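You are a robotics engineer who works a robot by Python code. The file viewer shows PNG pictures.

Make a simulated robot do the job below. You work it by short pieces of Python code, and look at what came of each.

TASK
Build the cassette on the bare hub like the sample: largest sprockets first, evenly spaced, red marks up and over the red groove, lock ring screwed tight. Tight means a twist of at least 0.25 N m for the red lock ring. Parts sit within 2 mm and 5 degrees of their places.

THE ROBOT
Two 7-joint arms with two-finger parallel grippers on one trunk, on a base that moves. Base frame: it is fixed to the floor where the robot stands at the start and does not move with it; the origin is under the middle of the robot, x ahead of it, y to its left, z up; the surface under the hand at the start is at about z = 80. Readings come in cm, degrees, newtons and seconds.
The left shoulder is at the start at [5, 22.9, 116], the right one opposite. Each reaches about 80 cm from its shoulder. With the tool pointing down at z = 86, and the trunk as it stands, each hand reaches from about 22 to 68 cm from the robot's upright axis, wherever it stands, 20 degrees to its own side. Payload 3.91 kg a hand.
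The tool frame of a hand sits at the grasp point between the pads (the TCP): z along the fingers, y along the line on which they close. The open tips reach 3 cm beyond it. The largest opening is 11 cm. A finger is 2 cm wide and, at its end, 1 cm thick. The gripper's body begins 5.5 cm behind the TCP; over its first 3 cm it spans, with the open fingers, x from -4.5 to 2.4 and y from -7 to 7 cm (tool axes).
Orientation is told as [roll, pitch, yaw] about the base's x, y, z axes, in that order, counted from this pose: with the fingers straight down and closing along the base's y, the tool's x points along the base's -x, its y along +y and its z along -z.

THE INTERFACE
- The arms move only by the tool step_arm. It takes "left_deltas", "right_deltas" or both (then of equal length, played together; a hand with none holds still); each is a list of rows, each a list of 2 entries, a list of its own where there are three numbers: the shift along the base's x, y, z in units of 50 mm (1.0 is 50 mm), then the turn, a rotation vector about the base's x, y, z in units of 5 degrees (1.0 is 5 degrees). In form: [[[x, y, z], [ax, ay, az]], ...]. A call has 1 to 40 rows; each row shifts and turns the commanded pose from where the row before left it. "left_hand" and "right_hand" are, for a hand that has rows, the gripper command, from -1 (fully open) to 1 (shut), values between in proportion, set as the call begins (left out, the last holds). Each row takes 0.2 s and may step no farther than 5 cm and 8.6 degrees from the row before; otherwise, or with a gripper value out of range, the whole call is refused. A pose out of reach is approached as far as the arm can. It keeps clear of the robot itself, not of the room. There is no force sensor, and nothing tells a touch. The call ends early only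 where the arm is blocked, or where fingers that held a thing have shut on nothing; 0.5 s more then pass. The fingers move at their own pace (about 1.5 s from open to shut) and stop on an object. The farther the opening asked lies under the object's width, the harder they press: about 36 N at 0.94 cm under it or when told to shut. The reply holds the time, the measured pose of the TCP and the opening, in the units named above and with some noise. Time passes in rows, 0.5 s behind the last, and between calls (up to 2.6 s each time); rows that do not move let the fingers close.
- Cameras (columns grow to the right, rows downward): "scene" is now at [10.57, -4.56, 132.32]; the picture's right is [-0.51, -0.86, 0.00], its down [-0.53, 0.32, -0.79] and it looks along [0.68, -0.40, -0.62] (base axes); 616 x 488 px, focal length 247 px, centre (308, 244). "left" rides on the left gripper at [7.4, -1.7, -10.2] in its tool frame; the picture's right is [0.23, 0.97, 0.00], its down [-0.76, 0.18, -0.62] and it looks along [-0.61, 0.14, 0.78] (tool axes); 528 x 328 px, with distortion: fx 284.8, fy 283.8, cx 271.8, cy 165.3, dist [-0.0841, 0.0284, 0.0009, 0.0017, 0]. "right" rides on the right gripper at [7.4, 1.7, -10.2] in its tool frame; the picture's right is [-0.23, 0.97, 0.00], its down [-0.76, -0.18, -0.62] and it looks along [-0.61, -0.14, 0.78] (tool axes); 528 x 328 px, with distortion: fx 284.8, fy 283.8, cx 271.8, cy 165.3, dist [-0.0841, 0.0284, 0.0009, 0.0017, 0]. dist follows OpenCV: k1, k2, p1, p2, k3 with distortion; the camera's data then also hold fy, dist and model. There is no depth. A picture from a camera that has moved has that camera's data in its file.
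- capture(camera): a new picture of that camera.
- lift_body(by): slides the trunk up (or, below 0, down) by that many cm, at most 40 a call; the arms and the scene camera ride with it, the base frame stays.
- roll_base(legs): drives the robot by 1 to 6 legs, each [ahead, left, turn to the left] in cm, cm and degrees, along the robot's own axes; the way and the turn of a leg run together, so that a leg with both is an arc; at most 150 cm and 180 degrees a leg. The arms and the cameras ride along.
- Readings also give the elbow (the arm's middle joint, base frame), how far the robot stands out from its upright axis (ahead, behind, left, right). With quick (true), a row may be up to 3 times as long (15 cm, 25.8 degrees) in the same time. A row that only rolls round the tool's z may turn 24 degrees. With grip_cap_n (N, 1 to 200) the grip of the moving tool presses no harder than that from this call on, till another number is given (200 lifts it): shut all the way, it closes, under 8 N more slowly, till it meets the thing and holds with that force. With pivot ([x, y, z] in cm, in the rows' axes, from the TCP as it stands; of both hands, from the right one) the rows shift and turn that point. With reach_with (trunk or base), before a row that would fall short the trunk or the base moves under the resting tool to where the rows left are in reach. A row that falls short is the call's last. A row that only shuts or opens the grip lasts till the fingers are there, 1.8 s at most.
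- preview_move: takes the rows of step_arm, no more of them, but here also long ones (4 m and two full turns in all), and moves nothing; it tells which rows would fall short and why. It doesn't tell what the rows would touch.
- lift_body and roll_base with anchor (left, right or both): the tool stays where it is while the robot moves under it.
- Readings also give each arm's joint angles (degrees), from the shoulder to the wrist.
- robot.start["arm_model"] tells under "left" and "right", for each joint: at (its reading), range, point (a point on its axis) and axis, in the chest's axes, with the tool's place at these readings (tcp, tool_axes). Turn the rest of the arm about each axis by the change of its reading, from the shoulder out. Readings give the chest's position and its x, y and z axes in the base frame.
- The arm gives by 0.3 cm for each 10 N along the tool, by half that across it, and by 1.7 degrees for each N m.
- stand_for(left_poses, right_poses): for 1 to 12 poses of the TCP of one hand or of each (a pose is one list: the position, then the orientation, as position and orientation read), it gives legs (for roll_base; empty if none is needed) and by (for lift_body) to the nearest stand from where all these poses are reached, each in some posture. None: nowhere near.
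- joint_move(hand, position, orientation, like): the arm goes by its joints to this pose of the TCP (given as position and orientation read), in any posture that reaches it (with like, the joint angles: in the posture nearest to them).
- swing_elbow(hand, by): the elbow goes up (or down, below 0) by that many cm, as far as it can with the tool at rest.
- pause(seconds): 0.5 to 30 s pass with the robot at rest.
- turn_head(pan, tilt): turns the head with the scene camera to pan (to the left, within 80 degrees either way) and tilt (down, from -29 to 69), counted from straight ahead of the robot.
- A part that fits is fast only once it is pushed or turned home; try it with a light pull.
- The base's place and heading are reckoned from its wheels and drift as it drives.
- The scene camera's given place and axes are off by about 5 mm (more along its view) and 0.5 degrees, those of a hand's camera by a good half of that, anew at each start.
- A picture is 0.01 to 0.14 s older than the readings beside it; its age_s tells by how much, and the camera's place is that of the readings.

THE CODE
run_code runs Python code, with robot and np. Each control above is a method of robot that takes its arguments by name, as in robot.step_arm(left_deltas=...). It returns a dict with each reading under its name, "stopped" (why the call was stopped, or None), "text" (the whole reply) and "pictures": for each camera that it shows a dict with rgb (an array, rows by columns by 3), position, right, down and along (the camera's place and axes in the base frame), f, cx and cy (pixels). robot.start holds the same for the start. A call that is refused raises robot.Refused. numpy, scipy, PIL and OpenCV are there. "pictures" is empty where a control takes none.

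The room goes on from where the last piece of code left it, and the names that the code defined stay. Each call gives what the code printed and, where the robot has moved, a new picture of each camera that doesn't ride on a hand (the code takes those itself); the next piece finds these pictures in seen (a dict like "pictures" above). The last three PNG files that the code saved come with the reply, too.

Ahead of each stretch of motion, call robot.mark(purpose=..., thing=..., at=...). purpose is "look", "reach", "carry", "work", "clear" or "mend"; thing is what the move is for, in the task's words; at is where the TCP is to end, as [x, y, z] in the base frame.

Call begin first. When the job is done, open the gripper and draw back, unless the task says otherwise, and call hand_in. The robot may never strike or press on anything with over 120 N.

Request:
begin()

```text
The code runs in /workdir/runs/start0.
clock: 0.0
left_position: [48.06, 2.76, 109.77]
left_orientation: [0.1, 0.0, -0.1]
left_grip_width: 10.99
left_joint angles: [104.3, 15.2, -86.8, 80.4, 102.6, -99.0, 66.6]
left_elbow: [34.33, 29.19, 123.74]
right_position: [36.56, -39.18, 118.61]
right_orientation: [-0.1, 0.0, 0.0]
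right_grip_width: 10.97
right_joint angles: [-7.1, 120.2, 25.7, 101.9, -56.7, 98.8, -156.7]
right_elbow: [8.85, -49.29, 131.83]
trunk travel left (down, up): [-38.0, 12.3]
robot x, y, heading: [-0.05, -0.14, 0.0]
stands out: [52.5, 29.5, 35.2, 56.4]
chest position: [-0.06, -0.13, 116.12]
chest axes: [[1.0, 0.0, 0.0], [0.0, 1.0, 0.0], [0.0, 0.0, 1.0]]
head pan, tilt: [-30.8, 38.2]
at 0 s; pictures: scene
```

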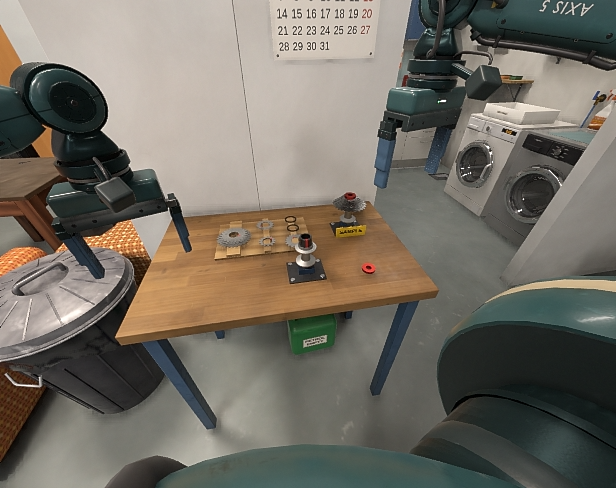

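```python
from PIL import Image
import cv2
print(robot.start.keys())
print(robot.start['arm_model'])
def save(p,name,crop=None,s=1):
    a=p['rgb'] if isinstance(p,dict) else p
    im=Image.fromarray(a)
    if crop: im=im.crop(crop)
    if s!=1: im=im.resize((int(im.width*s),int(im.height*s)),Image.BICUBIC)
    im.save(name)
S0=robot.capture(camera='scene')['pictures']['scene']
print({k:v for k,v in S0.items() if k!='rgb'})
save(S0,'s0.png',(200,180,400,300),6)
L0=robot.capture(camera='left')['pictures']['left']
R0=robot.capture(camera='right')['pictures']['right']
print({k:v for k,v in L0.items() if k!='rgb'})
print({k:v for k,v in R0.items() if k!='rgb'})
save(L0,'l0.png',s=2);save(R0,'r0.png',s=2)
```

```text
dict_keys(['stopped', 'text', 'clock', 'left_position', 'left_orientation', 'left_grip_width', 'left_joint angles', 'left_elbow', 'right_position', 'right_orientation', 'right_grip_width', 'right_joint angles', 'right_elbow', 'trunk travel left (down, up)', 'robot x, y, heading', 'stands out', 'chest position', 'chest axes', 'head pan, tilt', 'pictures', 'arm_model'])
{'left': {'at': [104.33, 15.21, -86.78, 80.44, 102.61, -99.04, 66.63], 'range': [[-66.0, 170.0], [-23.0, 147.0], [-147.0, 147.0], [2.0, 144.0], [-164.0, 164.0], [-115.0, 115.0], [-172.0, 172.0]], 'point': [[5.0, 16.46, 0.0], [5.0, 22.9, 0.0], [13.7, 25.34, 2.22], [34.46, 29.1, 7.64], [39.99, 21.24, 9.58], [47.98, 2.75, 12.79], [47.98, 2.75, 7.29]], 'axis': [[0.0, -1.0, 0.0], [-0.2475, 0.0, 0.9689], [-0.935, -0.2623, -0.2388], [0.2613, -0.0541, -0.9637], [-0.3918, 0.9065, -0.1572], [-0.9179, -0.3967, 0.0], [0.0, 0.0, 1.0]], 'slides': [False, False, False, False, False, False, False], 'tcp': [47.98, 2.75, -6.21], 'tool_axes': [[-1.0, 0.0, 0.0], [0.0, 1.0, 0.0], [0.0, 0.0, -1.0]]}, 'right': {'at': [-7.05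, 120.17, 25.69, 101.9, -56.72, 98.78, -156.68], 'range': [[-66.0, 170.0], [-23.0, 147.0], [-147.0, 147.0], [2.0, 144.0], [-164.0, 164.0], [-115.0, 115.0], [-172.0, 172.0]], 'point': [[5.0, -16.46, 0.0], [5.0, -22.9, 0.0], [5.57, -30.94, 4.64], [8.79, -49.26, 15.99], [18.01, -47.11, 18.54], [36.52, -39.12, 21.66], [36.52, -39.12, 16.16]], 'axis': [[0.0, -1.0, 0.0], [-0.9924, 0.0, 0.1227], [0.0617, -0.8645, 0.4988], [-0.3346, 0.4529, 0.8264], [0.9074, 0.3914, 0.1529], [-0.3961, 0.9182, 0.0003], [0.0002, 0.0004, -1.0]], 'slides': [False, False, False, False, False, False, False], 'tcp': [36.53, -39.12, 2.66], 'tool_axes': [[-1.0, -0.0003, -0.0002], [-0.0003, 1.0, 0.0004], [0.0002, 0.0004, -1.0]]}}
{'position': array([ 10.57,  -4.56, 132.32]), 'right': array([-0.5122, -0.8589,  0.    ]), 'down': array([-0.5311,  0.3167, -0.7859]), 'along': array([ 0.675 , -0.4025, -0.6184]), 'f': 247.3, 'cx': 308.0, 'cy': 244.0, 'age_s': 0.047}
{'position': array([ 40.64,   1.  , 120.18]), 'right': array([-2.276e-01,  9.737e-01,  3.000e-04]), 'down': array([0.7617, 0.1778, 0.6231]), 'along': array([ 0.6067,  0.142 , -0.7821]), 'f': 284.8, 'cx': 271.8, 'cy': 165.3, 'fy': 283.8, 'dist': array([-0.0841,  0.0284,  0.0009,  0.0017,  0.    ]), 'model': 'radial', 'age_s': 0.043}
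{'position': array([ 29.13, -37.36, 129.04]), 'right': array([0.2264, 0.974 , 0.0011]), 'down': array([ 0.7609, -0.1775,  0.6241]), 'along': array([ 0.6082, -0.1405, -0.7813]), 'f': 284.8, 'cx': 271.8, 'cy': 165.3, 'fy': 283.8, 'dist': array([-0.0841,  0.0284,  0.0009,  0.0017,  0.    ]), 'model': 'radial', 'age_s': 0.042}
at 0 s; pictures: s0.png, l0.png, r0.png
```

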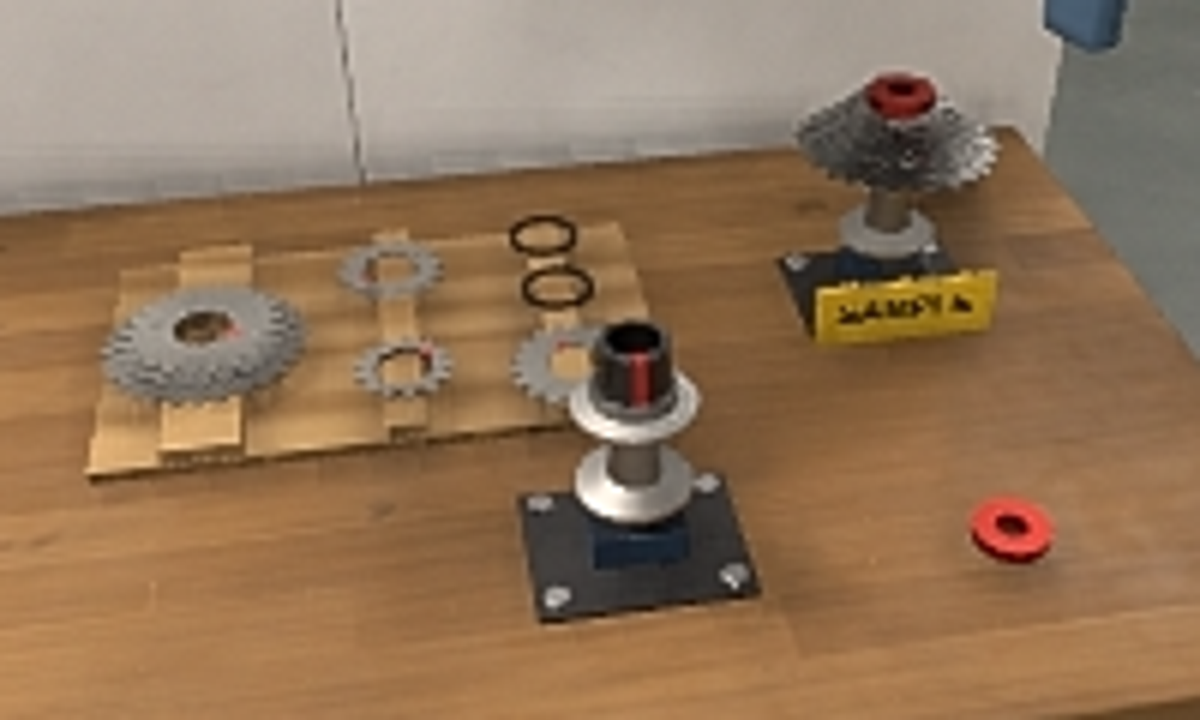

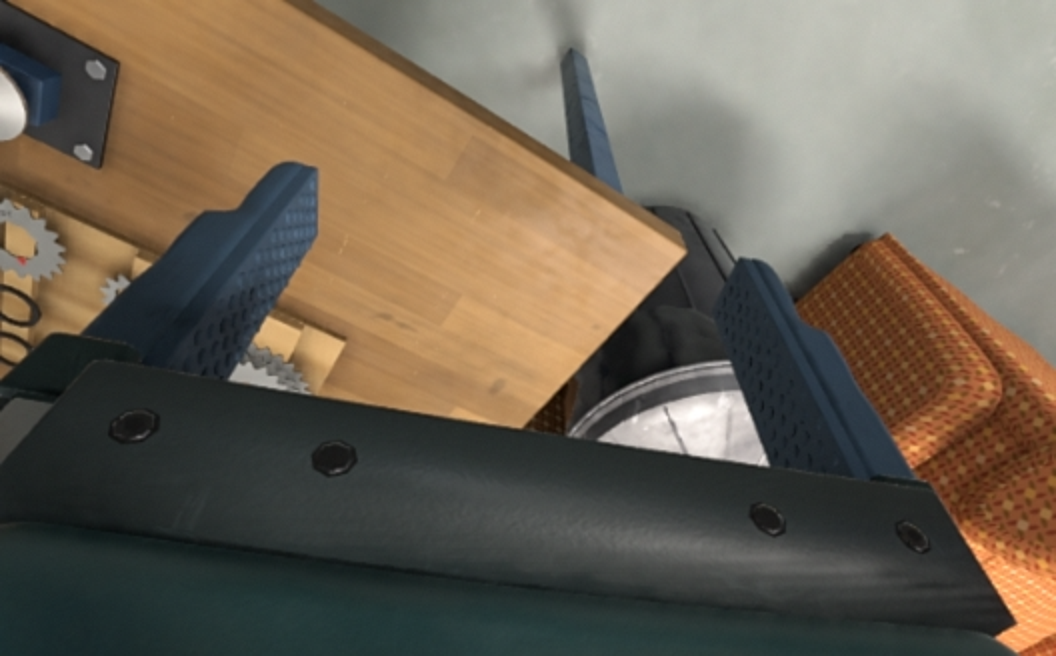

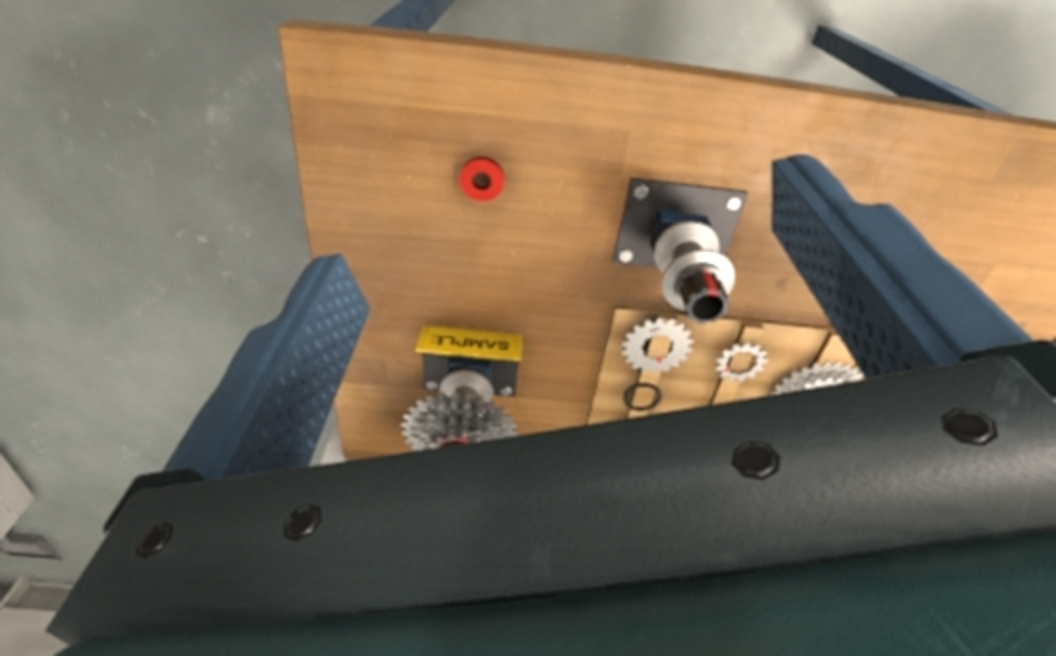

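```python
from scipy.spatial.transform import Rotation as Rot
from scipy.optimize import least_squares
np.set_printoptions(precision=3,suppress=True,linewidth=150)
def KD(p):
    K=np.array([[p['f'],0,p['cx']],[0,p.get('fy',p['f']),p['cy']],[0,0,1.]])
    D=np.array(p.get('dist',np.zeros(5)),float)
    return K,D
def Rc(p):
    R=np.array([p['right'],p['down'],p['along']],float).T
    u,_,vt=np.linalg.svd(R); return u@vt
def ray(p,uv):
    K,D=KD(p)
    uv=np.array(uv,float).reshape(-1,1,2)
    n=cv2.undistortPoints(uv,K,D).reshape(-1,2)
    d=np.c_[n,np.ones(len(n))]@Rc(p).T
    return d/np.linalg.norm(d,axis=1,keepdims=True)
def onz(p,uv,z):
    d=ray(p,uv);o=np.array(p['position'],float)
    t=(z-o[2])/d[:,2]
    return (o+d*t[:,None]).squeeze()
def proj(p,P):
    K,D=KD(p)
    P=np.array(P,float).reshape(-1,3)
    c=(P-np.array(p['position']))@Rc(p)
    x=c[:,0]/c[:,2];y=c[:,1]/c[:,2];r2=x*x+y*y
    k1,k2,p1,p2,k3=D
    f=1+k1*r2+k2*r2*r2+k3*r2**3
    xd=x*f+2*p1*x*y+p2*(r2+2*x*x);yd=y*f+p1*(r2+2*y*y)+2*p2*x*y
    return np.c_[K[0,0]*xd+K[0,2],K[1,1]*yd+K[1,2]]
def tri(obs):
    A=np.zeros((3,3));b=np.zeros(3)
    for p,uv in obs:
        d=ray(p,uv)[0];M=np.eye(3)-np.outer(d,d);A+=M;b+=M@np.array(p['position'])
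    X=np.linalg.solve(A,b)
    return X,[ (proj(p,X)[0]-np.array(uv)).round(1) for p,uv in obs]
sc=lambda x,y:(200+x/6-.5+0,180+y/6-.5)
h=lambda x,y:(x/2-.5,y/2-.5)
print('hubtop',tri([(S0,sc(632,338)),(R0,h(707,305))]))
print('ring',tri([(S0,sc(1012,524)),(R0,h(482,180))]))
print('bolt fl',tri([(S0,sc(557,596)),(R0,h(734,204)),(L0,h(96,70))]))
print('bolt fr',tri([(S0,sc(735,574)),(R0,h(641,191))]))
print('bolt br',tri([(S0,sc(706,482)),(R0,h(626,257))]))
print('bolt bl',tri([(S0,sc(540,502)),(L0,h(84,152))]))
print('small spr',tri([(S0,sc(403,366)),(R0,h(741,361))]))
print('spacer1',tri([(S0,sc(557,286)),(R0,h(643,397))]))
print('table corner r',tri([(S0,(438,291)),(R0,h(281,26))]))
print('table corner l',tri([(S0,(116,338)),(L0,h(686,253))]))
for n,uv in dict(cluster=(203,326),mid=(392,268),sp2=(543,234),sp1=(557,286),big=(572,365),small=(403,366)).items():
    print(n,onz(S0,sc(*uv),82),onz(S0,sc(*uv),84))
print(onz(S0,[(116,338),(438,291),(369,201),(172,217)],80))
print('sample',onz(S0,sc(901,88),93))
```

```text
hubtop (array([ 56.858, -30.995,  93.394]), [array([-0.6, -0.7]), array([-0.8, -1.4])])
ring (array([ 47.933, -47.575,  81.2  ]), [array([-0.8, -0.5]), array([-1. , -1.2])])
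bolt fl (array([ 55.376, -25.826,  81.409]), [array([-0.8, -1.5]), array([-1.2, -0.4]), array([ 1.6, -2.5])])
bolt fr (array([ 52.253, -33.903,  81.056]), [array([-0.7, -0.6]), array([-0.8, -1.2])])
bolt br (array([ 58.708, -36.261,  81.088]), [array([-0.9, -0.9]), array([-1.1, -1.7])])
bolt bl (array([ 62.338, -28.852,  80.347]), [array([ 0.3, -1. ]), array([ 2. , -1.1])])
small spr (array([ 73.293, -25.914,  83.115]), [array([-0.6, -0.8]), array([-0.7, -1.3])])
spacer1 (array([ 76.363, -36.99 ,  82.883]), [array([-0.7, -1. ]), array([-0.9, -1.8])])
table corner r (array([ 32.2  , -60.429,  78.178]), [array([-0.7, -0.2]), array([-0.9, -0.7])])
table corner l (array([62.12 , 18.329, 78.072]), [array([-0.6,  0.1]), array([-0.7, -0.3])])
cluster [ 83.677 -17.972  82.   ] [ 80.772 -17.439  84.   ]
mid [ 83.691 -29.749  82.   ] [ 80.785 -28.748  84.   ]
sp2 [ 82.4   -39.458  82.   ] [ 79.545 -38.071  84.   ]
sp1 [ 76.81  -37.489  82.   ] [ 74.177 -36.181  84.   ]
big [ 69.467 -34.54   82.   ] [ 67.126 -33.348  84.   ]
small [ 74.22 -26.39  82.  ] [ 71.69  -25.522  84.   ]
[[ 60.246  17.387  80.   ]
 [ 31.342 -58.657  80.   ]
 [ 80.189 -77.267  80.   ]
 [110.249  -1.097  80.   ]]
sample [ 70.038 -56.79   93.   ]
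at 0 s; pictures: none, as the robot has not moved
```

```python
r=robot.stand_for(right_poses=[[82,-17.7,85,0,0,-21],[81,-38.8,85,0,0,-21],[82,-29,85,0,0,159],[57,-31,99,0,0,-100],[57,-31,92,0,0,-100],[48,-47.6,82,0,0,0]])
print(r['text'])
print('legs',onz(S0,[(211,428),(375,395),(221,338),(348,318)],0))
print('can',onz(S0,[(294,355),(336,346)],0))
print('bin',onz(S0,[(110,414),(160,385),(50,405)],0))
def cap(cam,n=8):
    rs=[robot.capture(camera=cam) for i in range(n)]
    ps=[r['pictures'][cam] for r in rs]
    p=dict(ps[0])
    p['f32']=np.mean([q['rgb'].astype(np.float32) for q in ps],0)
    p['rgb']=p['f32'].round().astype(np.uint8)
    for k in ['position','right','down','along']: p[k]=np.mean([q[k] for q in ps],0)
    p['sd']=np.std([q['position'] for q in ps],0)
    p['rs']=[{k:v for k,v in r.items() if k!='pictures'} for r in rs]
    return p
S0=cap('scene');R0=cap('right');L0=cap('left')
print(R0['sd'],R0['rs'][0],R0['rs'][1])
save(R0,'r0.png',(180,60,450,240),5)
save(L0,'l0.png',(0,70,200,210),6)
save(S0,'s0.png',(200,180,400,300),6)
```

```text
legs: [[30.0, 0.0, 0.0]]
by: 0.0
legs [[ 63.44   14.14    0.   ]
 [ 36.105 -57.792   0.   ]
 [104.829  -1.67    0.   ]
 [ 77.73  -73.804   0.   ]]
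can [[ 74.01  -33.409   0.   ]
 [ 66.437 -56.381   0.   ]]
bin [[ 92.794  52.871   0.   ]
 [ 94.778  31.68    0.   ]
 [111.689  77.376   0.   ]]
[0. 0. 0.] {'stopped': None, 'text': 'taken', 'taken': ''} {'stopped': None, 'text': 'taken', 'taken': ''}
at 0 s; pictures: scene, r0.png, l0.png, s0.png
```

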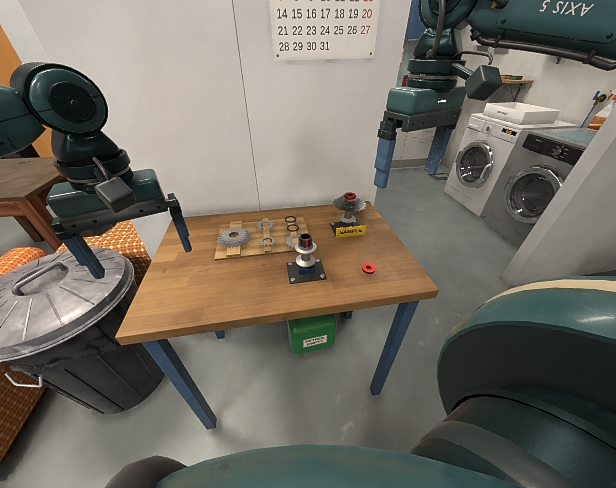

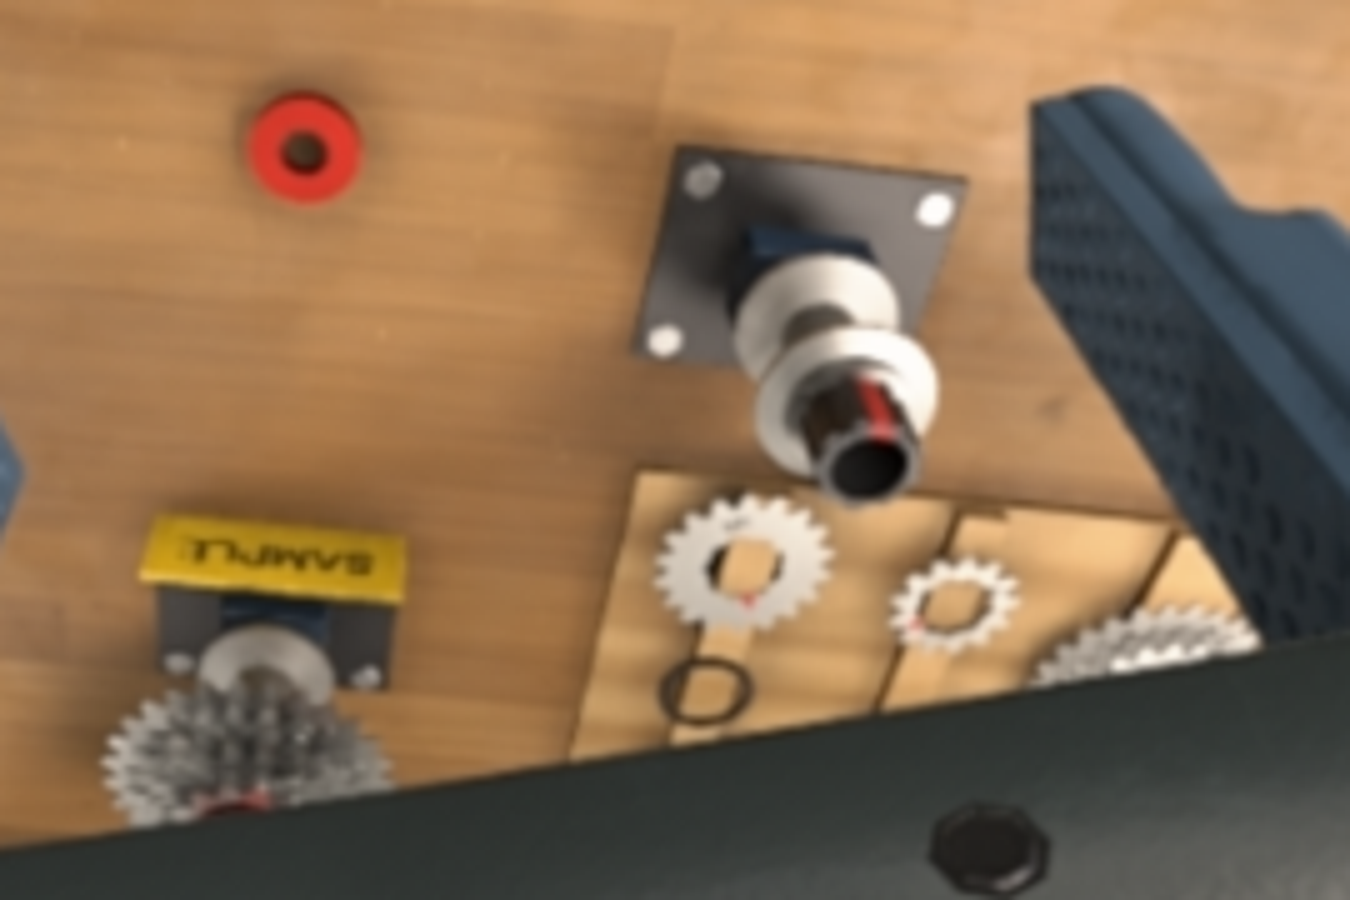

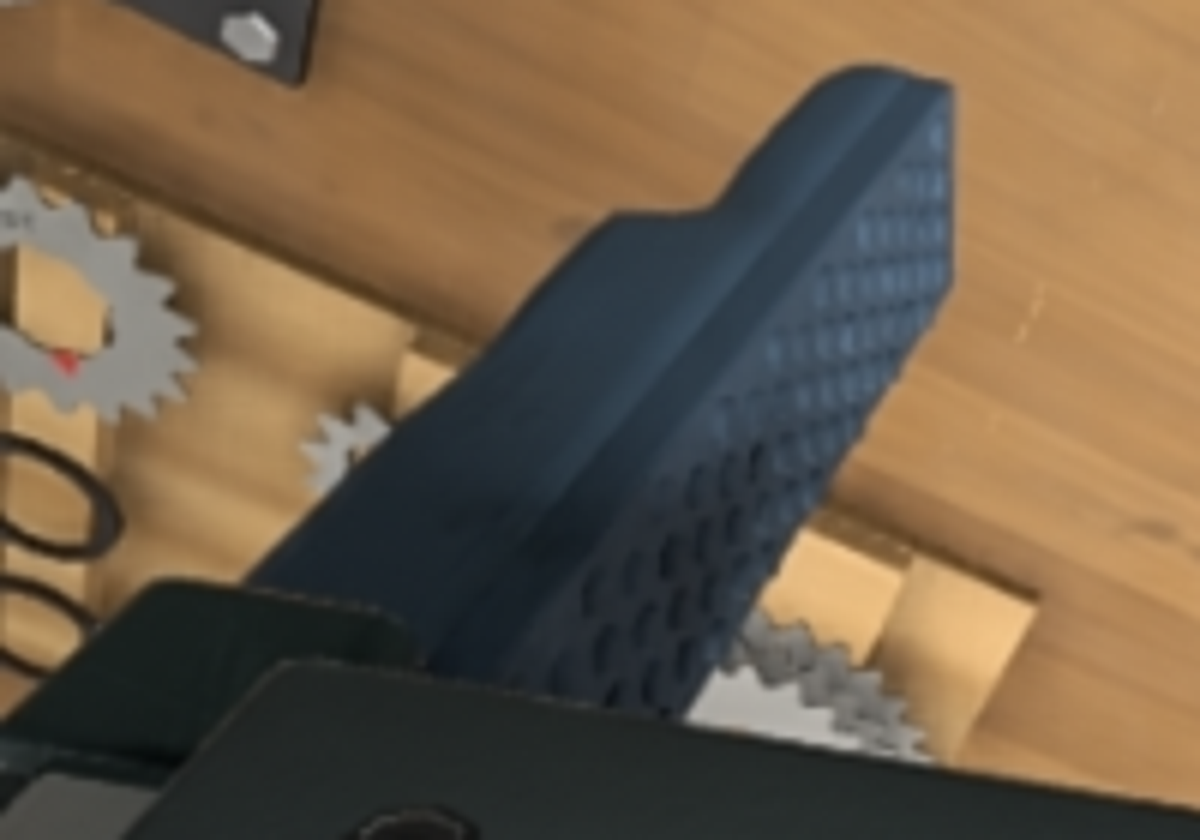

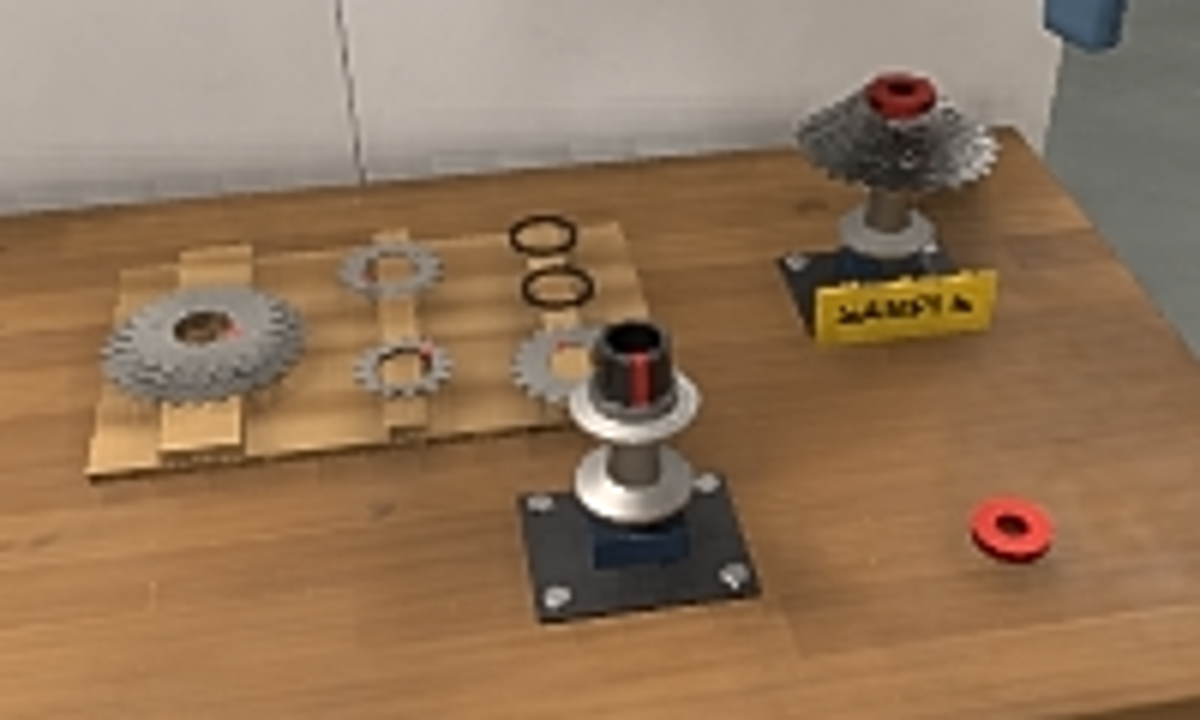

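```python
robot.mark(purpose="reach",thing="sprockets on the table",at=[61.5,-39.2,118.6])
r=robot.roll_base(legs=[[25,0,0]])
print(r['text']); last=r
def cap(cam):
    return robot.capture(camera=cam)['pictures'][cam]
S1=cap('scene');R1=cap('right');L1=cap('left')
print(np.abs(cap('right')['rgb'].astype(int)-R1['rgb']).mean())
save(S1,'s1.png',(200,200,480,370),5)
save(R1,'r1.png',s=2.5);save(L1,'l1.png',s=2)
```

```text
clock: 2.1
left_position: [73.08, 2.81, 109.89]
left_orientation: [0.1, 0.0, -0.2]
left_grip_width: 10.99
left_joint angles: [104.3, 15.2, -86.8, 80.5, 102.6, -99.0, 66.6]
left_elbow: [59.86, 29.38, 123.53]
right_position: [61.64, -39.03, 118.63]
right_orientation: [-0.1, 0.0, 0.0]
right_grip_width: 10.97
right_joint angles: [-7.0, 120.2, 25.7, 101.9, -56.7, 98.8, -156.7]
right_elbow: [33.81, -49.28, 131.85]
trunk travel left (down, up): [-38.0, 12.3]
robot x, y, heading: [25.06, -0.14, 0.1]
stands out: [52.5, 29.5, 35.2, 56.4]
chest position: [25.14, -0.01, 116.04]
chest axes: [[1.0, -0.0009, -0.0004], [0.0009, 1.0, 0.0], [0.0004, 0.0, 1.0]]
head pan, tilt: [-30.8, 38.2]
20.378308619733925
at 2 s; pictures: scene, s1.png, r1.png, l1.png
```

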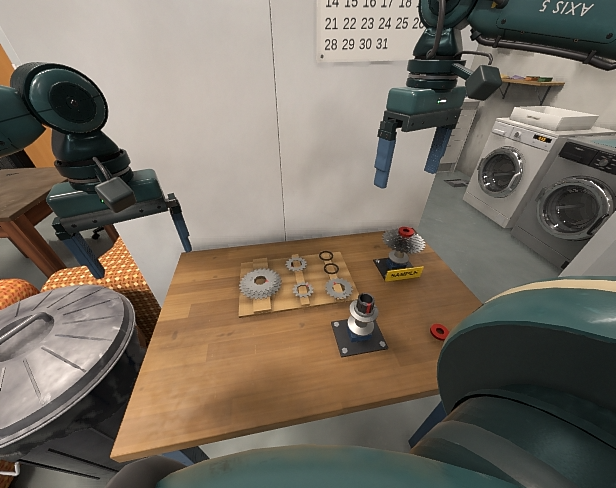

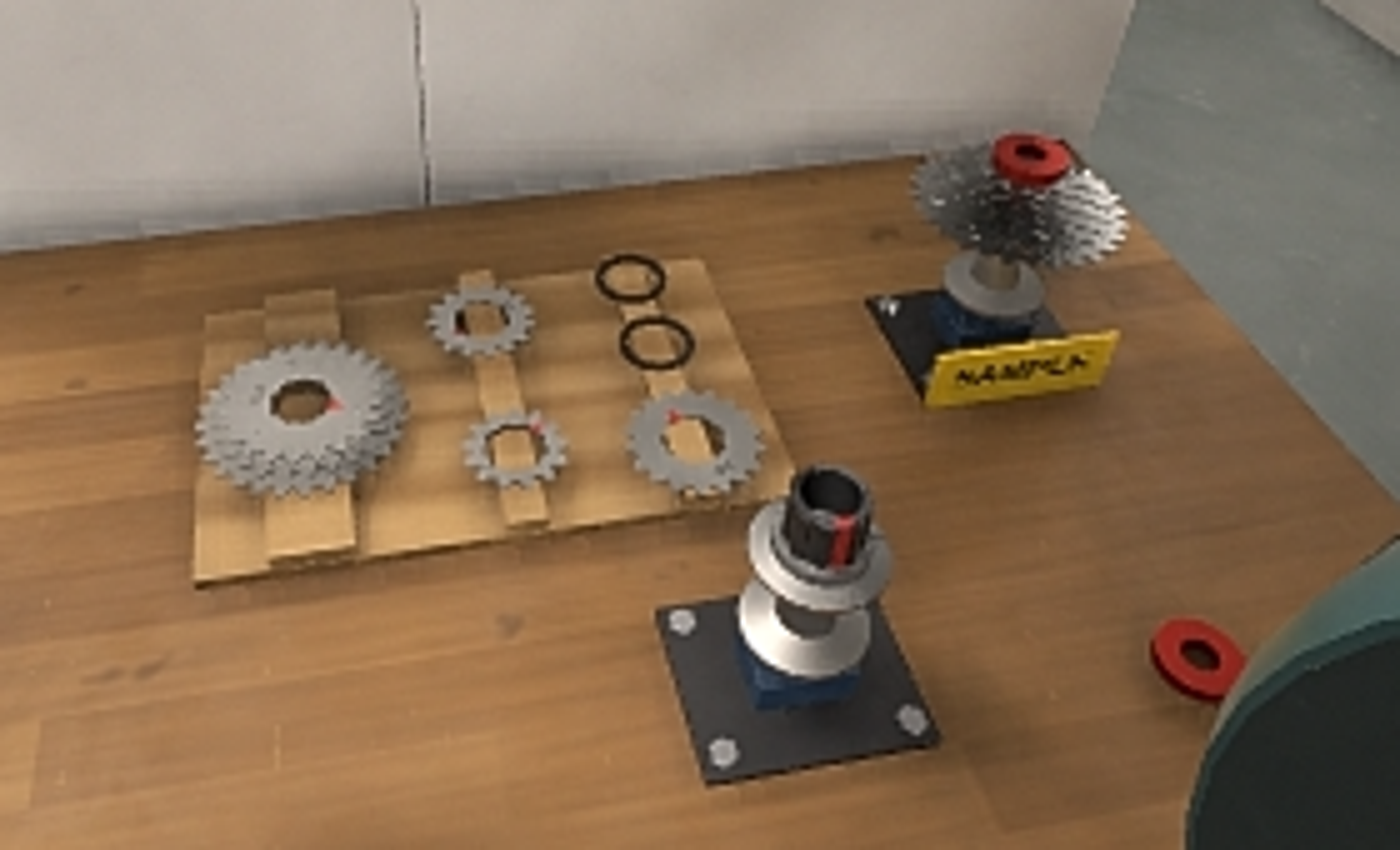

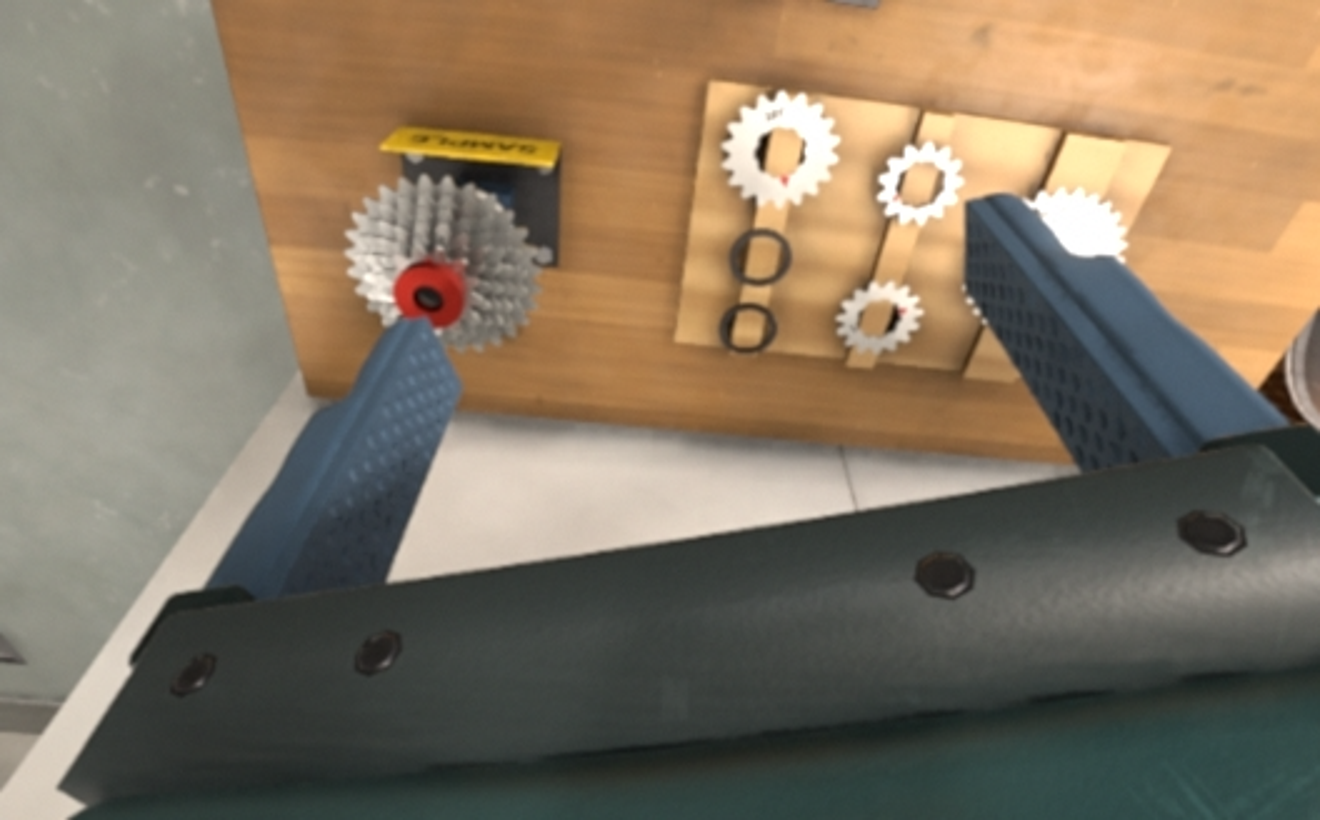

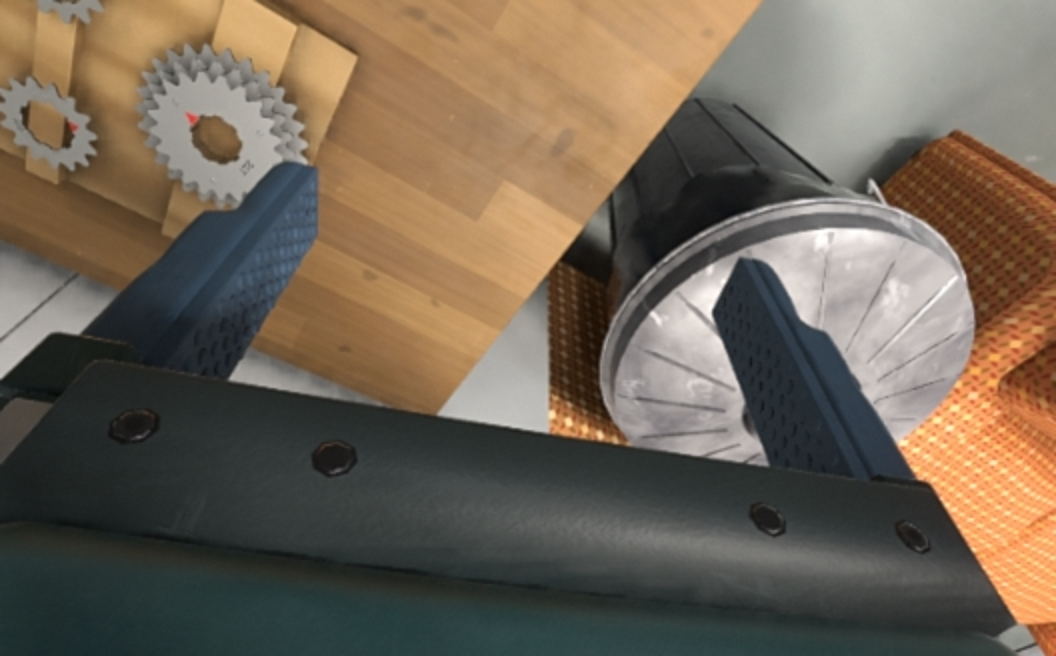

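```python
for i in range(5):
    a=cap('right');print(a['rgb'].mean(),a['position'],a['along'],a['age_s'],np.abs(a['rgb'].astype(int)-R1['rgb']).mean());R1=a
for i in range(3): L1=cap('left');S1=cap('scene')
save(R1,'r1.png',(260,20,480,160),6);save(L1,'l1.png',(0,0,190,125),7);save(R1,'r1b.png',(125,40,240,150),8)
```

```text
101.01810598361665 [ 54.36 -37.47 128.98] [ 0.607 -0.141 -0.782] 0.023 13.867197123675782
99.12789095220498 [ 54.36 -37.47 128.98] [ 0.607 -0.141 -0.782] 0.023 1.9616881467110125
109.74997690317812 [ 54.36 -37.47 128.98] [ 0.607 -0.141 -0.782] 0.023 10.623029071199802
109.70029756405519 [ 54.36 -37.47 128.98] [ 0.607 -0.141 -0.782] 0.023 0.8694548380142892
102.44740083764474 [ 54.36 -37.47 128.98] [ 0.607 -0.141 -0.782] 0.023 7.254709826927814
at 2 s; pictures: r1.png, l1.png, r1b.png
```

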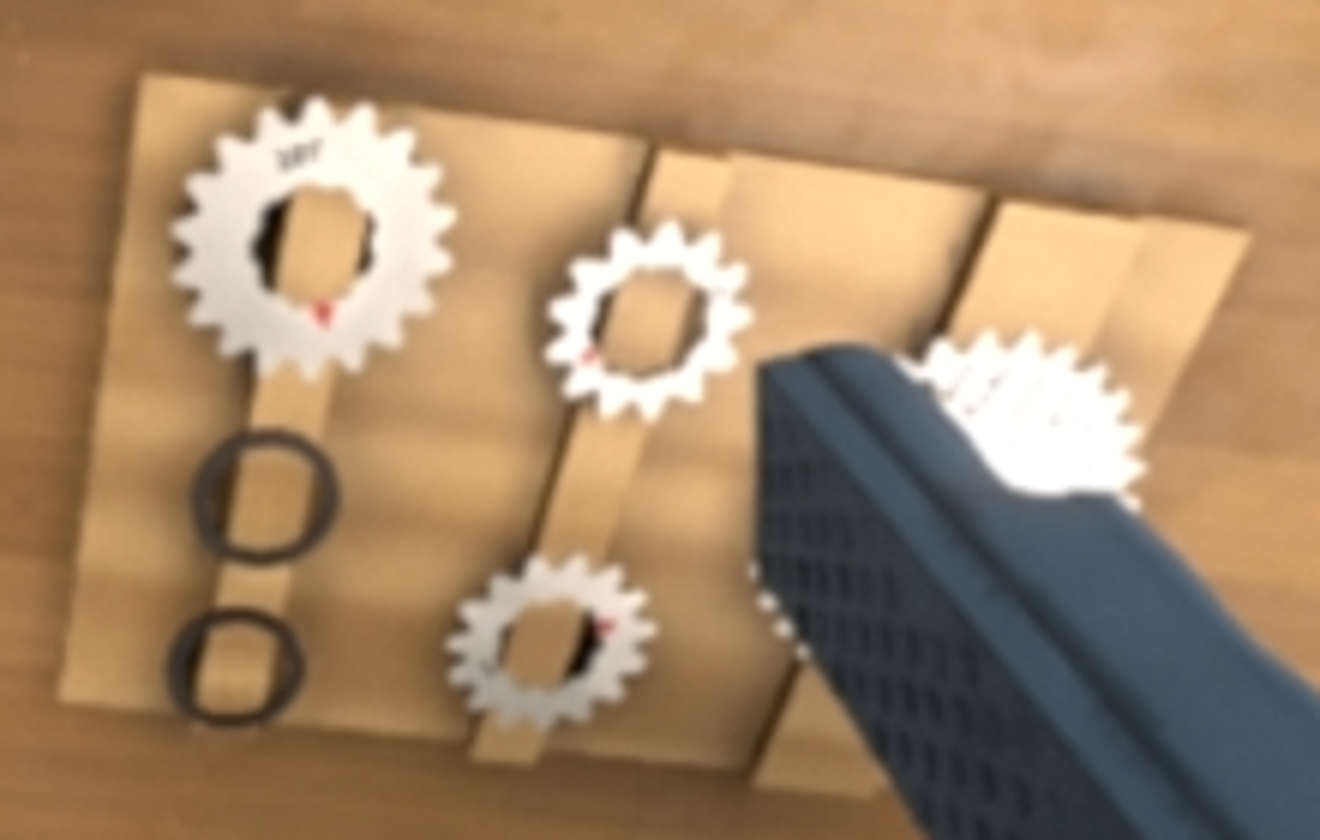

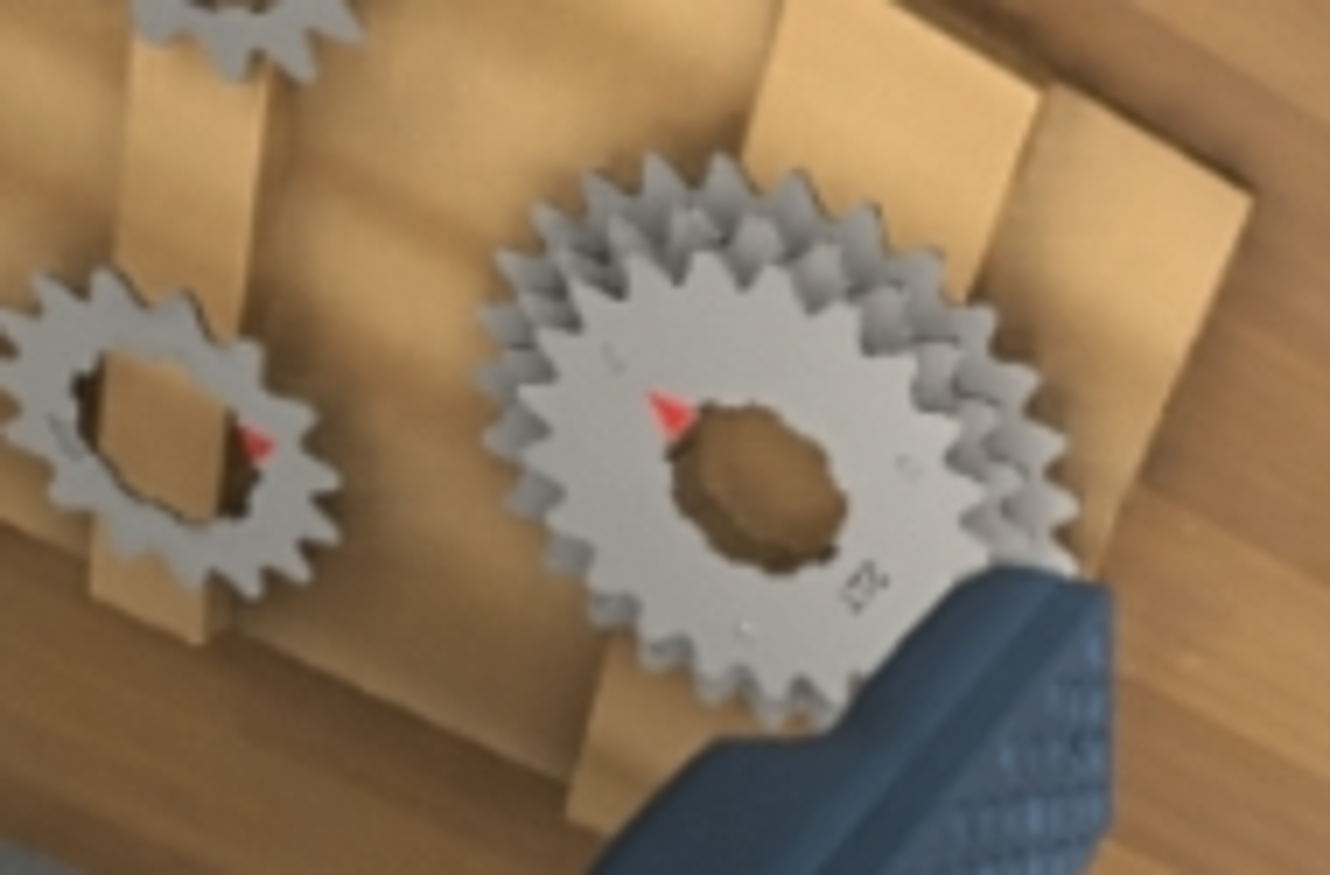

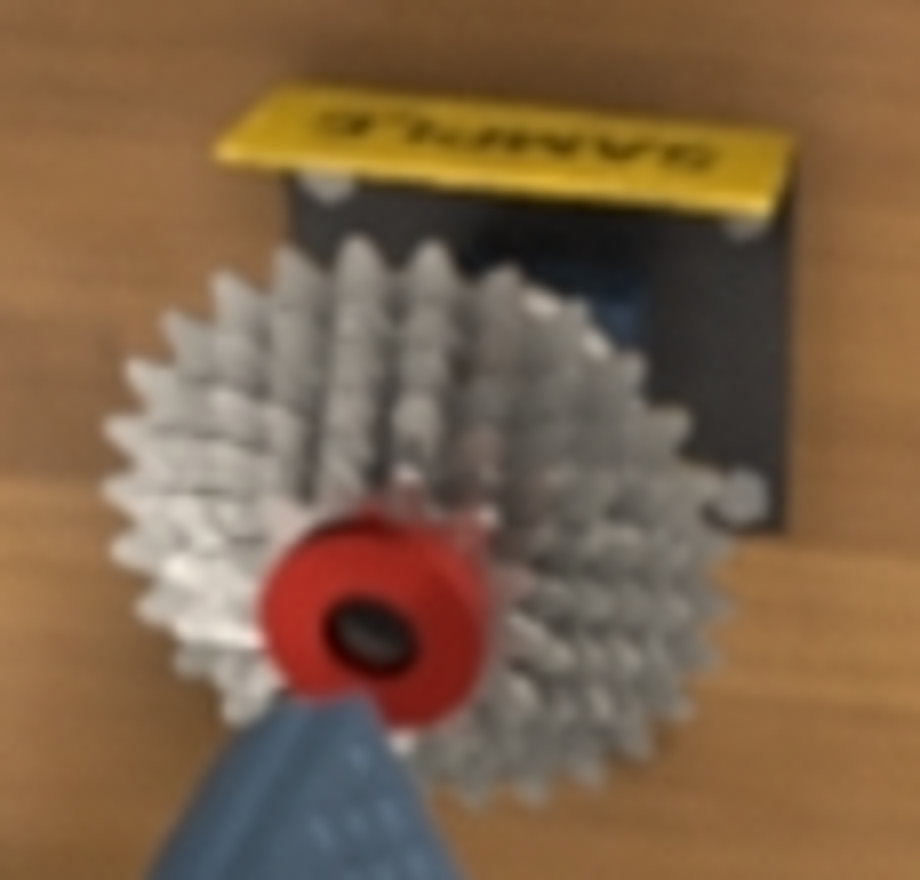

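```python
def C(x0,y0,s): return lambda x,y:(x0+x/s-.5,y0+y/s-.5)
s1=C(200,200,5);r1=C(260,20,6);l1=C(0,0,7)
print('cl mark tip',tri([(S1,s1(343,408)),(L1,l1(648,392))]))
print('cl centre',tri([(S1,s1(300,401)),(L1,l1(757,489))]))
print('mid',tri([(S1,s1(482,320)),(L1,l1(166,438)),(R1,r1(550,642))]))
print('small',tri([(S1,s1(516,449)),(R1,r1(649,320))]))
print('big',tri([(S1,s1(695,441)),(R1,r1(314,244))]))
print('sp1',tri([(S1,s1(656,343)),(R1,r1(266,496))]))
print('sp2',tri([(S1,s1(630,278)),(R1,r1(236,666))]))
print('board FL',tri([(S1,s1(194,581)),(L1,l1(1253,200)),(R1,r1(1250,234))]))
print('board BR',tri([(S1,s1(701,259)),(R1,r1(58,697))]))
print('rail FL',tri([(S1,s1(268,557)),(L1,l1(1040,97)),(R1,r1(1143,221))]))
print('rail BR',tri([(S1,s1(334,289)),(L1,l1(566,817)),(R1,r1(752,785))]))
print('rail2 BL',tri([(S1,s1(459,273)),(L1,l1(203,644)),(R1,r1(534,765))]))
print('sample ring',tri([(S1,s1(1030,153)),(R1,C(125,40,8)(370,636))]))
def rect(p,c,z,half=7,res=0.02):
    n=int(2*half/res); g=(np.arange(n)-n/2+.5)*res
    X=c[0]-g[:,None]+0*g[None,:];Y=c[1]-g[None,:]+0*g[:,None]
    uv=proj(p,np.c_[X.ravel(),Y.ravel(),np.full(n*n,z)]).reshape(n,n,2).astype(np.float32)
    return cv2.remap(p['rgb'],uv[...,0],uv[...,1],cv2.INTER_CUBIC)
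def circ(im,rs,res=0.02,col=(0,255,0)):
    n=im.shape[0]
    for r_ in rs: cv2.circle(im,(int((n/2-.5)*16),int((n/2-.5)*16)),int(r_/res*16),col,1,cv2.LINE_AA,4)
    return im
c=tri([(S1,s1(300,401)),(L1,l1(757,489))])[0]
c=onz(L1,l1(757,489),c[2])
save(np.hstack([circ(rect(L1,c,c[2]),[1.75,4.5]),circ(rect(L1,c,c[2]-1.2),[5.5])]),'a.png')
```

```text
cl mark tip (array([ 81.783, -19.441,  82.485]), [array([ 0.5, -1. ]), array([ 2.2, -1. ])])
cl centre (array([ 83.309, -17.534,  82.607]), [array([ 0.4, -0.8]), array([ 1.7, -0.7])])
mid (array([ 84.54 , -29.252,  82.401]), [array([-0.7, -1.4]), array([ 1.6, -2.2]), array([-0.9, -0.4])])
small (array([ 74.414, -25.799,  82.435]), [array([-0.7, -0.6]), array([-0.8, -1.2])])
big (array([ 70.477, -34.638,  81.774]), [array([-0.8, -0.6]), array([-1. , -1.4])])
sp1 (array([ 77.685, -37.145,  81.91 ]), [array([-0.7, -0.5]), array([-0.8, -1.1])])
sp2 (array([ 83.268, -39.047,  82.02 ]), [array([-0.7, -0.6]), array([-0.8, -1.2])])
board FL (array([76.142, -8.599, 81.297]), [array([-0.7, -1.1]), array([ 1.1, -2.4]), array([-1.3,  0.3])])
board BR (array([ 83.979, -45.127,  80.506]), [array([-0.9, -0.7]), array([-1. , -1.5])])
rail FL (array([ 74.879, -12.127,  82.158]), [array([-0.5, -0.9]), array([ 1.3, -2.9]), array([-1.1,  1. ])])
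rail BR (array([ 91.786, -22.82 ,  82.299]), [array([-0.7, -1.4]), array([ 1.2, -2.1]), array([-0.9, -0.4])])
rail2 BL (array([ 89.25 , -30.066,  82.226]), [array([-1. , -1.2]), array([ 0.6, -1.8]), array([-1.1, -0.8])])
sample ring (array([ 70.312, -56.384,  92.993]), [array([-1. , -0.4]), array([-1.4, -1.4])])
at 2 s; pictures: a.png
```

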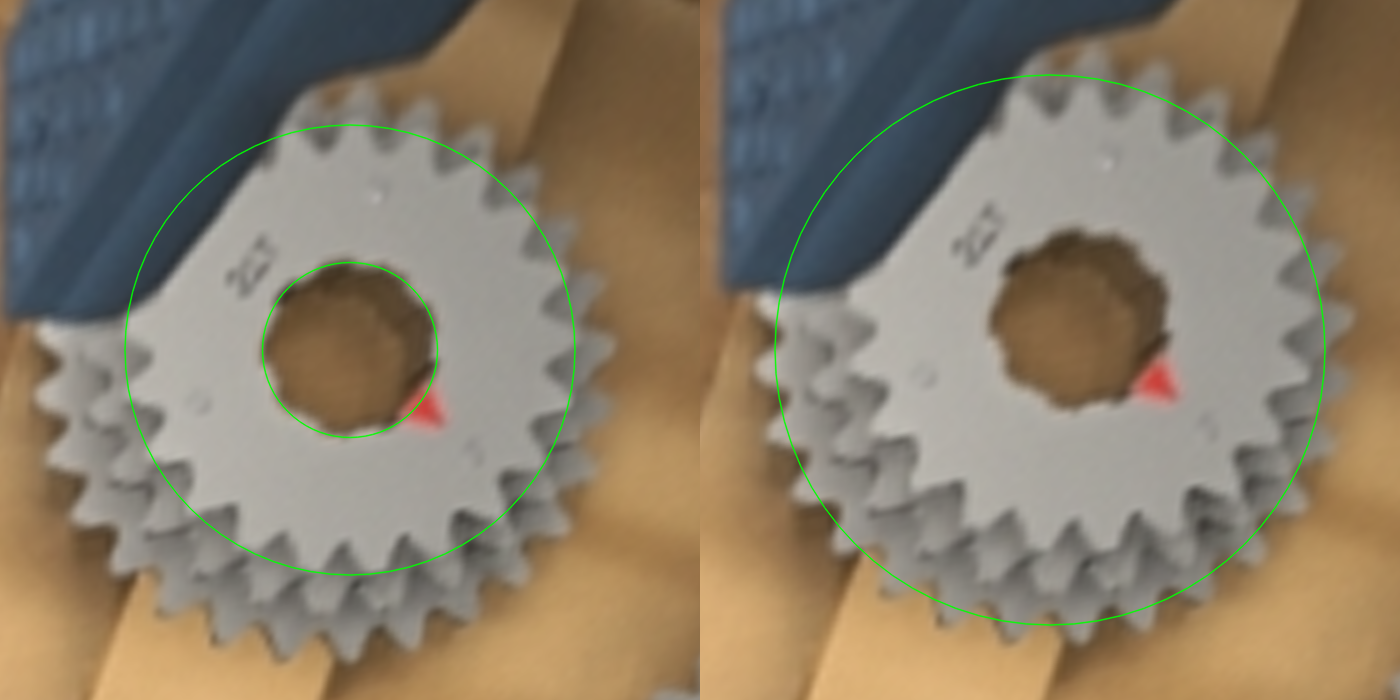

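```python
from scipy.interpolate import CubicSpline, PchipInterpolator
cmd=np.array([61.64,-39.08,118.68,0.0])   # x,y,z,yaw as commanded
LOG=[]
def path_rows(wps,vmax=3.2,wmax=8.3,start=None,rad=2.5,nmin=2):
    P=np.array([cmd if start is None else start]+[list(w) for w in wps],float)
    sc_=np.array([1/vmax]*3+[1/wmax])
    pts=[P[0]]
    for i in range(1,len(P)-1):
        a,b,c=P[i-1],P[i],P[i+1]
        la=np.linalg.norm((a-b)[:3]);lc=np.linalg.norm((c-b)[:3])
        p0=b+(a-b)*min(.45,rad/max(la,1e-6));p2=b+(c-b)*min(.45,rad/max(lc,1e-6))
        for t in np.linspace(0,1,12): pts.append((1-t)**2*p0+2*t*(1-t)*b+t*t*p2)
    pts.append(P[-1]);pts=np.array(pts)
    d=np.diff(pts,axis=0)*sc_
    s=np.r_[0,np.cumsum(np.maximum(np.linalg.norm(d[:,:3],axis=1),abs(d[:,3]))+1e-9)]
    n=nmin
    while True:
        v=np.minimum(1,np.minimum(np.arange(1,n+1),np.arange(n,0,-1))/3.0)
        if v.sum()>=s[-1]: break
        n+=1
    u=np.r_[0,np.cumsum(v)]/v.sum()*s[-1]
    Q=np.array([np.interp(u,s,pts[:,k]) for k in range(4)]).T
    D=np.diff(Q,axis=0)
    return [[(e[:3]/5).tolist(),[0,0,float(e[3]/5)]] for e in D],P[-1]
def brief(r):
    print('t',r['clock'],'cmd',cmd,'pos',r['right_position'],'ori',r['right_orientation'],'w',r['right_grip_width'],'q',r['right_joint angles'],'chest',r['chest position'],'stopped',r['stopped'])
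def do(rows,end,**kw):
    global cmd,last
    r=robot.step_arm(right_deltas=rows,**kw)
    cmd=np.array(end,float);last=r
    LOG.append((cmd.copy(),{k:v for k,v in r.items() if k!='pictures'}))
    brief(r)
    if r['stopped']: print(r['text'])
    return r
def gw(w): return float(np.clip(1-2*w/11,-1,1))
def go(wps,w=None,vmax=3.2,wmax=8.3,rad=2.5,nmin=2,**kw):
    rows,end=path_rows(wps,vmax,wmax,rad=rad,nmin=nmin)
    if w is not None: kw['right_hand']=gw(w)
    return do(rows,end,**kw)
def prev(wps):
    P=np.array([cmd]+[list(w) for w in wps],float)
    rows=[[(e[:3]/5).tolist(),[0,0,float(e[3]/5)]] for e in np.diff(P,axis=0)]
    print(robot.preview_move(right_deltas=rows)['text'])
V={}
def shot(name,cam='right',n=10):
    ps=[cap(cam) for i in range(n)]
    ps.sort(key=lambda q:q['rgb'].mean())
    ps=ps[:n//2]
    p=dict(ps[0]);p['f32']=np.mean([q['rgb'].astype(np.float32) for q in ps],0);p['rgb']=p['f32'].round().astype(np.uint8)
    p['cmd']=cmd.copy();p['read']={k:v for k,v in last.items() if k!='pictures'}
    V[name]=p;return p
shot('R1');shot('L1','left');shot('S1','scene')
prev([[72,-29,103],[82.5,-17.7,92,10],[83.3,-17.5,85,13.8],[83.3,-17.5,100,13.8],[57,-31,100,-58],[57,-31,92,-58],[57,-31,100,-58],[83.3,-39,92,-25],[83.3,-39,84,-25]])
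```

```text
Traceback (most recent call last):
  File "code7", line 54, in <module>
    prev([[72,-29,103],[82.5,-17.7,92,10],[83.3,-17.5,85,13.8],[83.3,-17.5,100,13.8],[57,-31,100,-58],[57,-31,92,-58],[57,-31,100,-58],[83.3,-39,92,-25],[83.3,-39,84,-25]])
    ~~~~^^^^^^^^^^^^^^^^^^^^^^^^^^^^^^^^^^^^^^^^^^^^^^^^^^^^^^^^^^^^^^^^^^^^^^^^^^^^^^^^^^^^^^^^^^^^^^^^^^^^^^^^^^^^^^^^^^^^^^^^^^^^^^^^^^^^^^^^^^^^^^^^^^^^^^^^^^^^^^^^^^^^
  File "code7", line 42, in prev
    P=np.array([cmd]+[list(w) for w in wps],float)
ValueError: setting an array element with a sequence. The requested array has an inhomogeneous shape after 1 dimensions. The detected shape was (10,) + inhomogeneous part.
at 2 s; pictures: none, as the robot has not moved
```

```python
prev([[72,-29,103,5],[82.5,-17.7,92,10],[83.3,-17.5,85,13.8],[83.3,-17.5,100,13.8],[57,-31,100,-58],[57,-31,92,-58],[57,-31,100,-58],[83.3,-39,92,-25],[83.3,-39,84,-25]])
prev([[72,-29,103,0],[82.5,-17.7,92,-1],[83.3,-17.5,85,-1.2],[83.3,-17.5,100,-1.2],[57,-31,100,-73],[57,-31,92,-73],[57,-31,100,-73],[84.5,-29,92,-50],[84.5,-29,84,-50],[84.5,-29,100,-50],[57,-31,100,15],[57,-31,93,15]])
```

```text
right hand would fall short: row 2, 3, 4, 5, 8, 9 (row 2: joint 1, 2 at its end (1 is at the shoulder); short by 7.5 cm and 2.0 degrees; another posture of the arm reaches the last pose; with reach_with the robot looks for a place from which the rows are in reach)
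right hand would fall short: row 2, 3, 4, 5, 8, 9, 10 (row 2: joint 1, 2 at its end (1 is at the shoulder); short by 7.5 cm and 0.0 degrees; another posture of the arm reaches the last pose; with reach_with the robot looks for a place from which the rows are in reach)
at 2 s; pictures: scene
```

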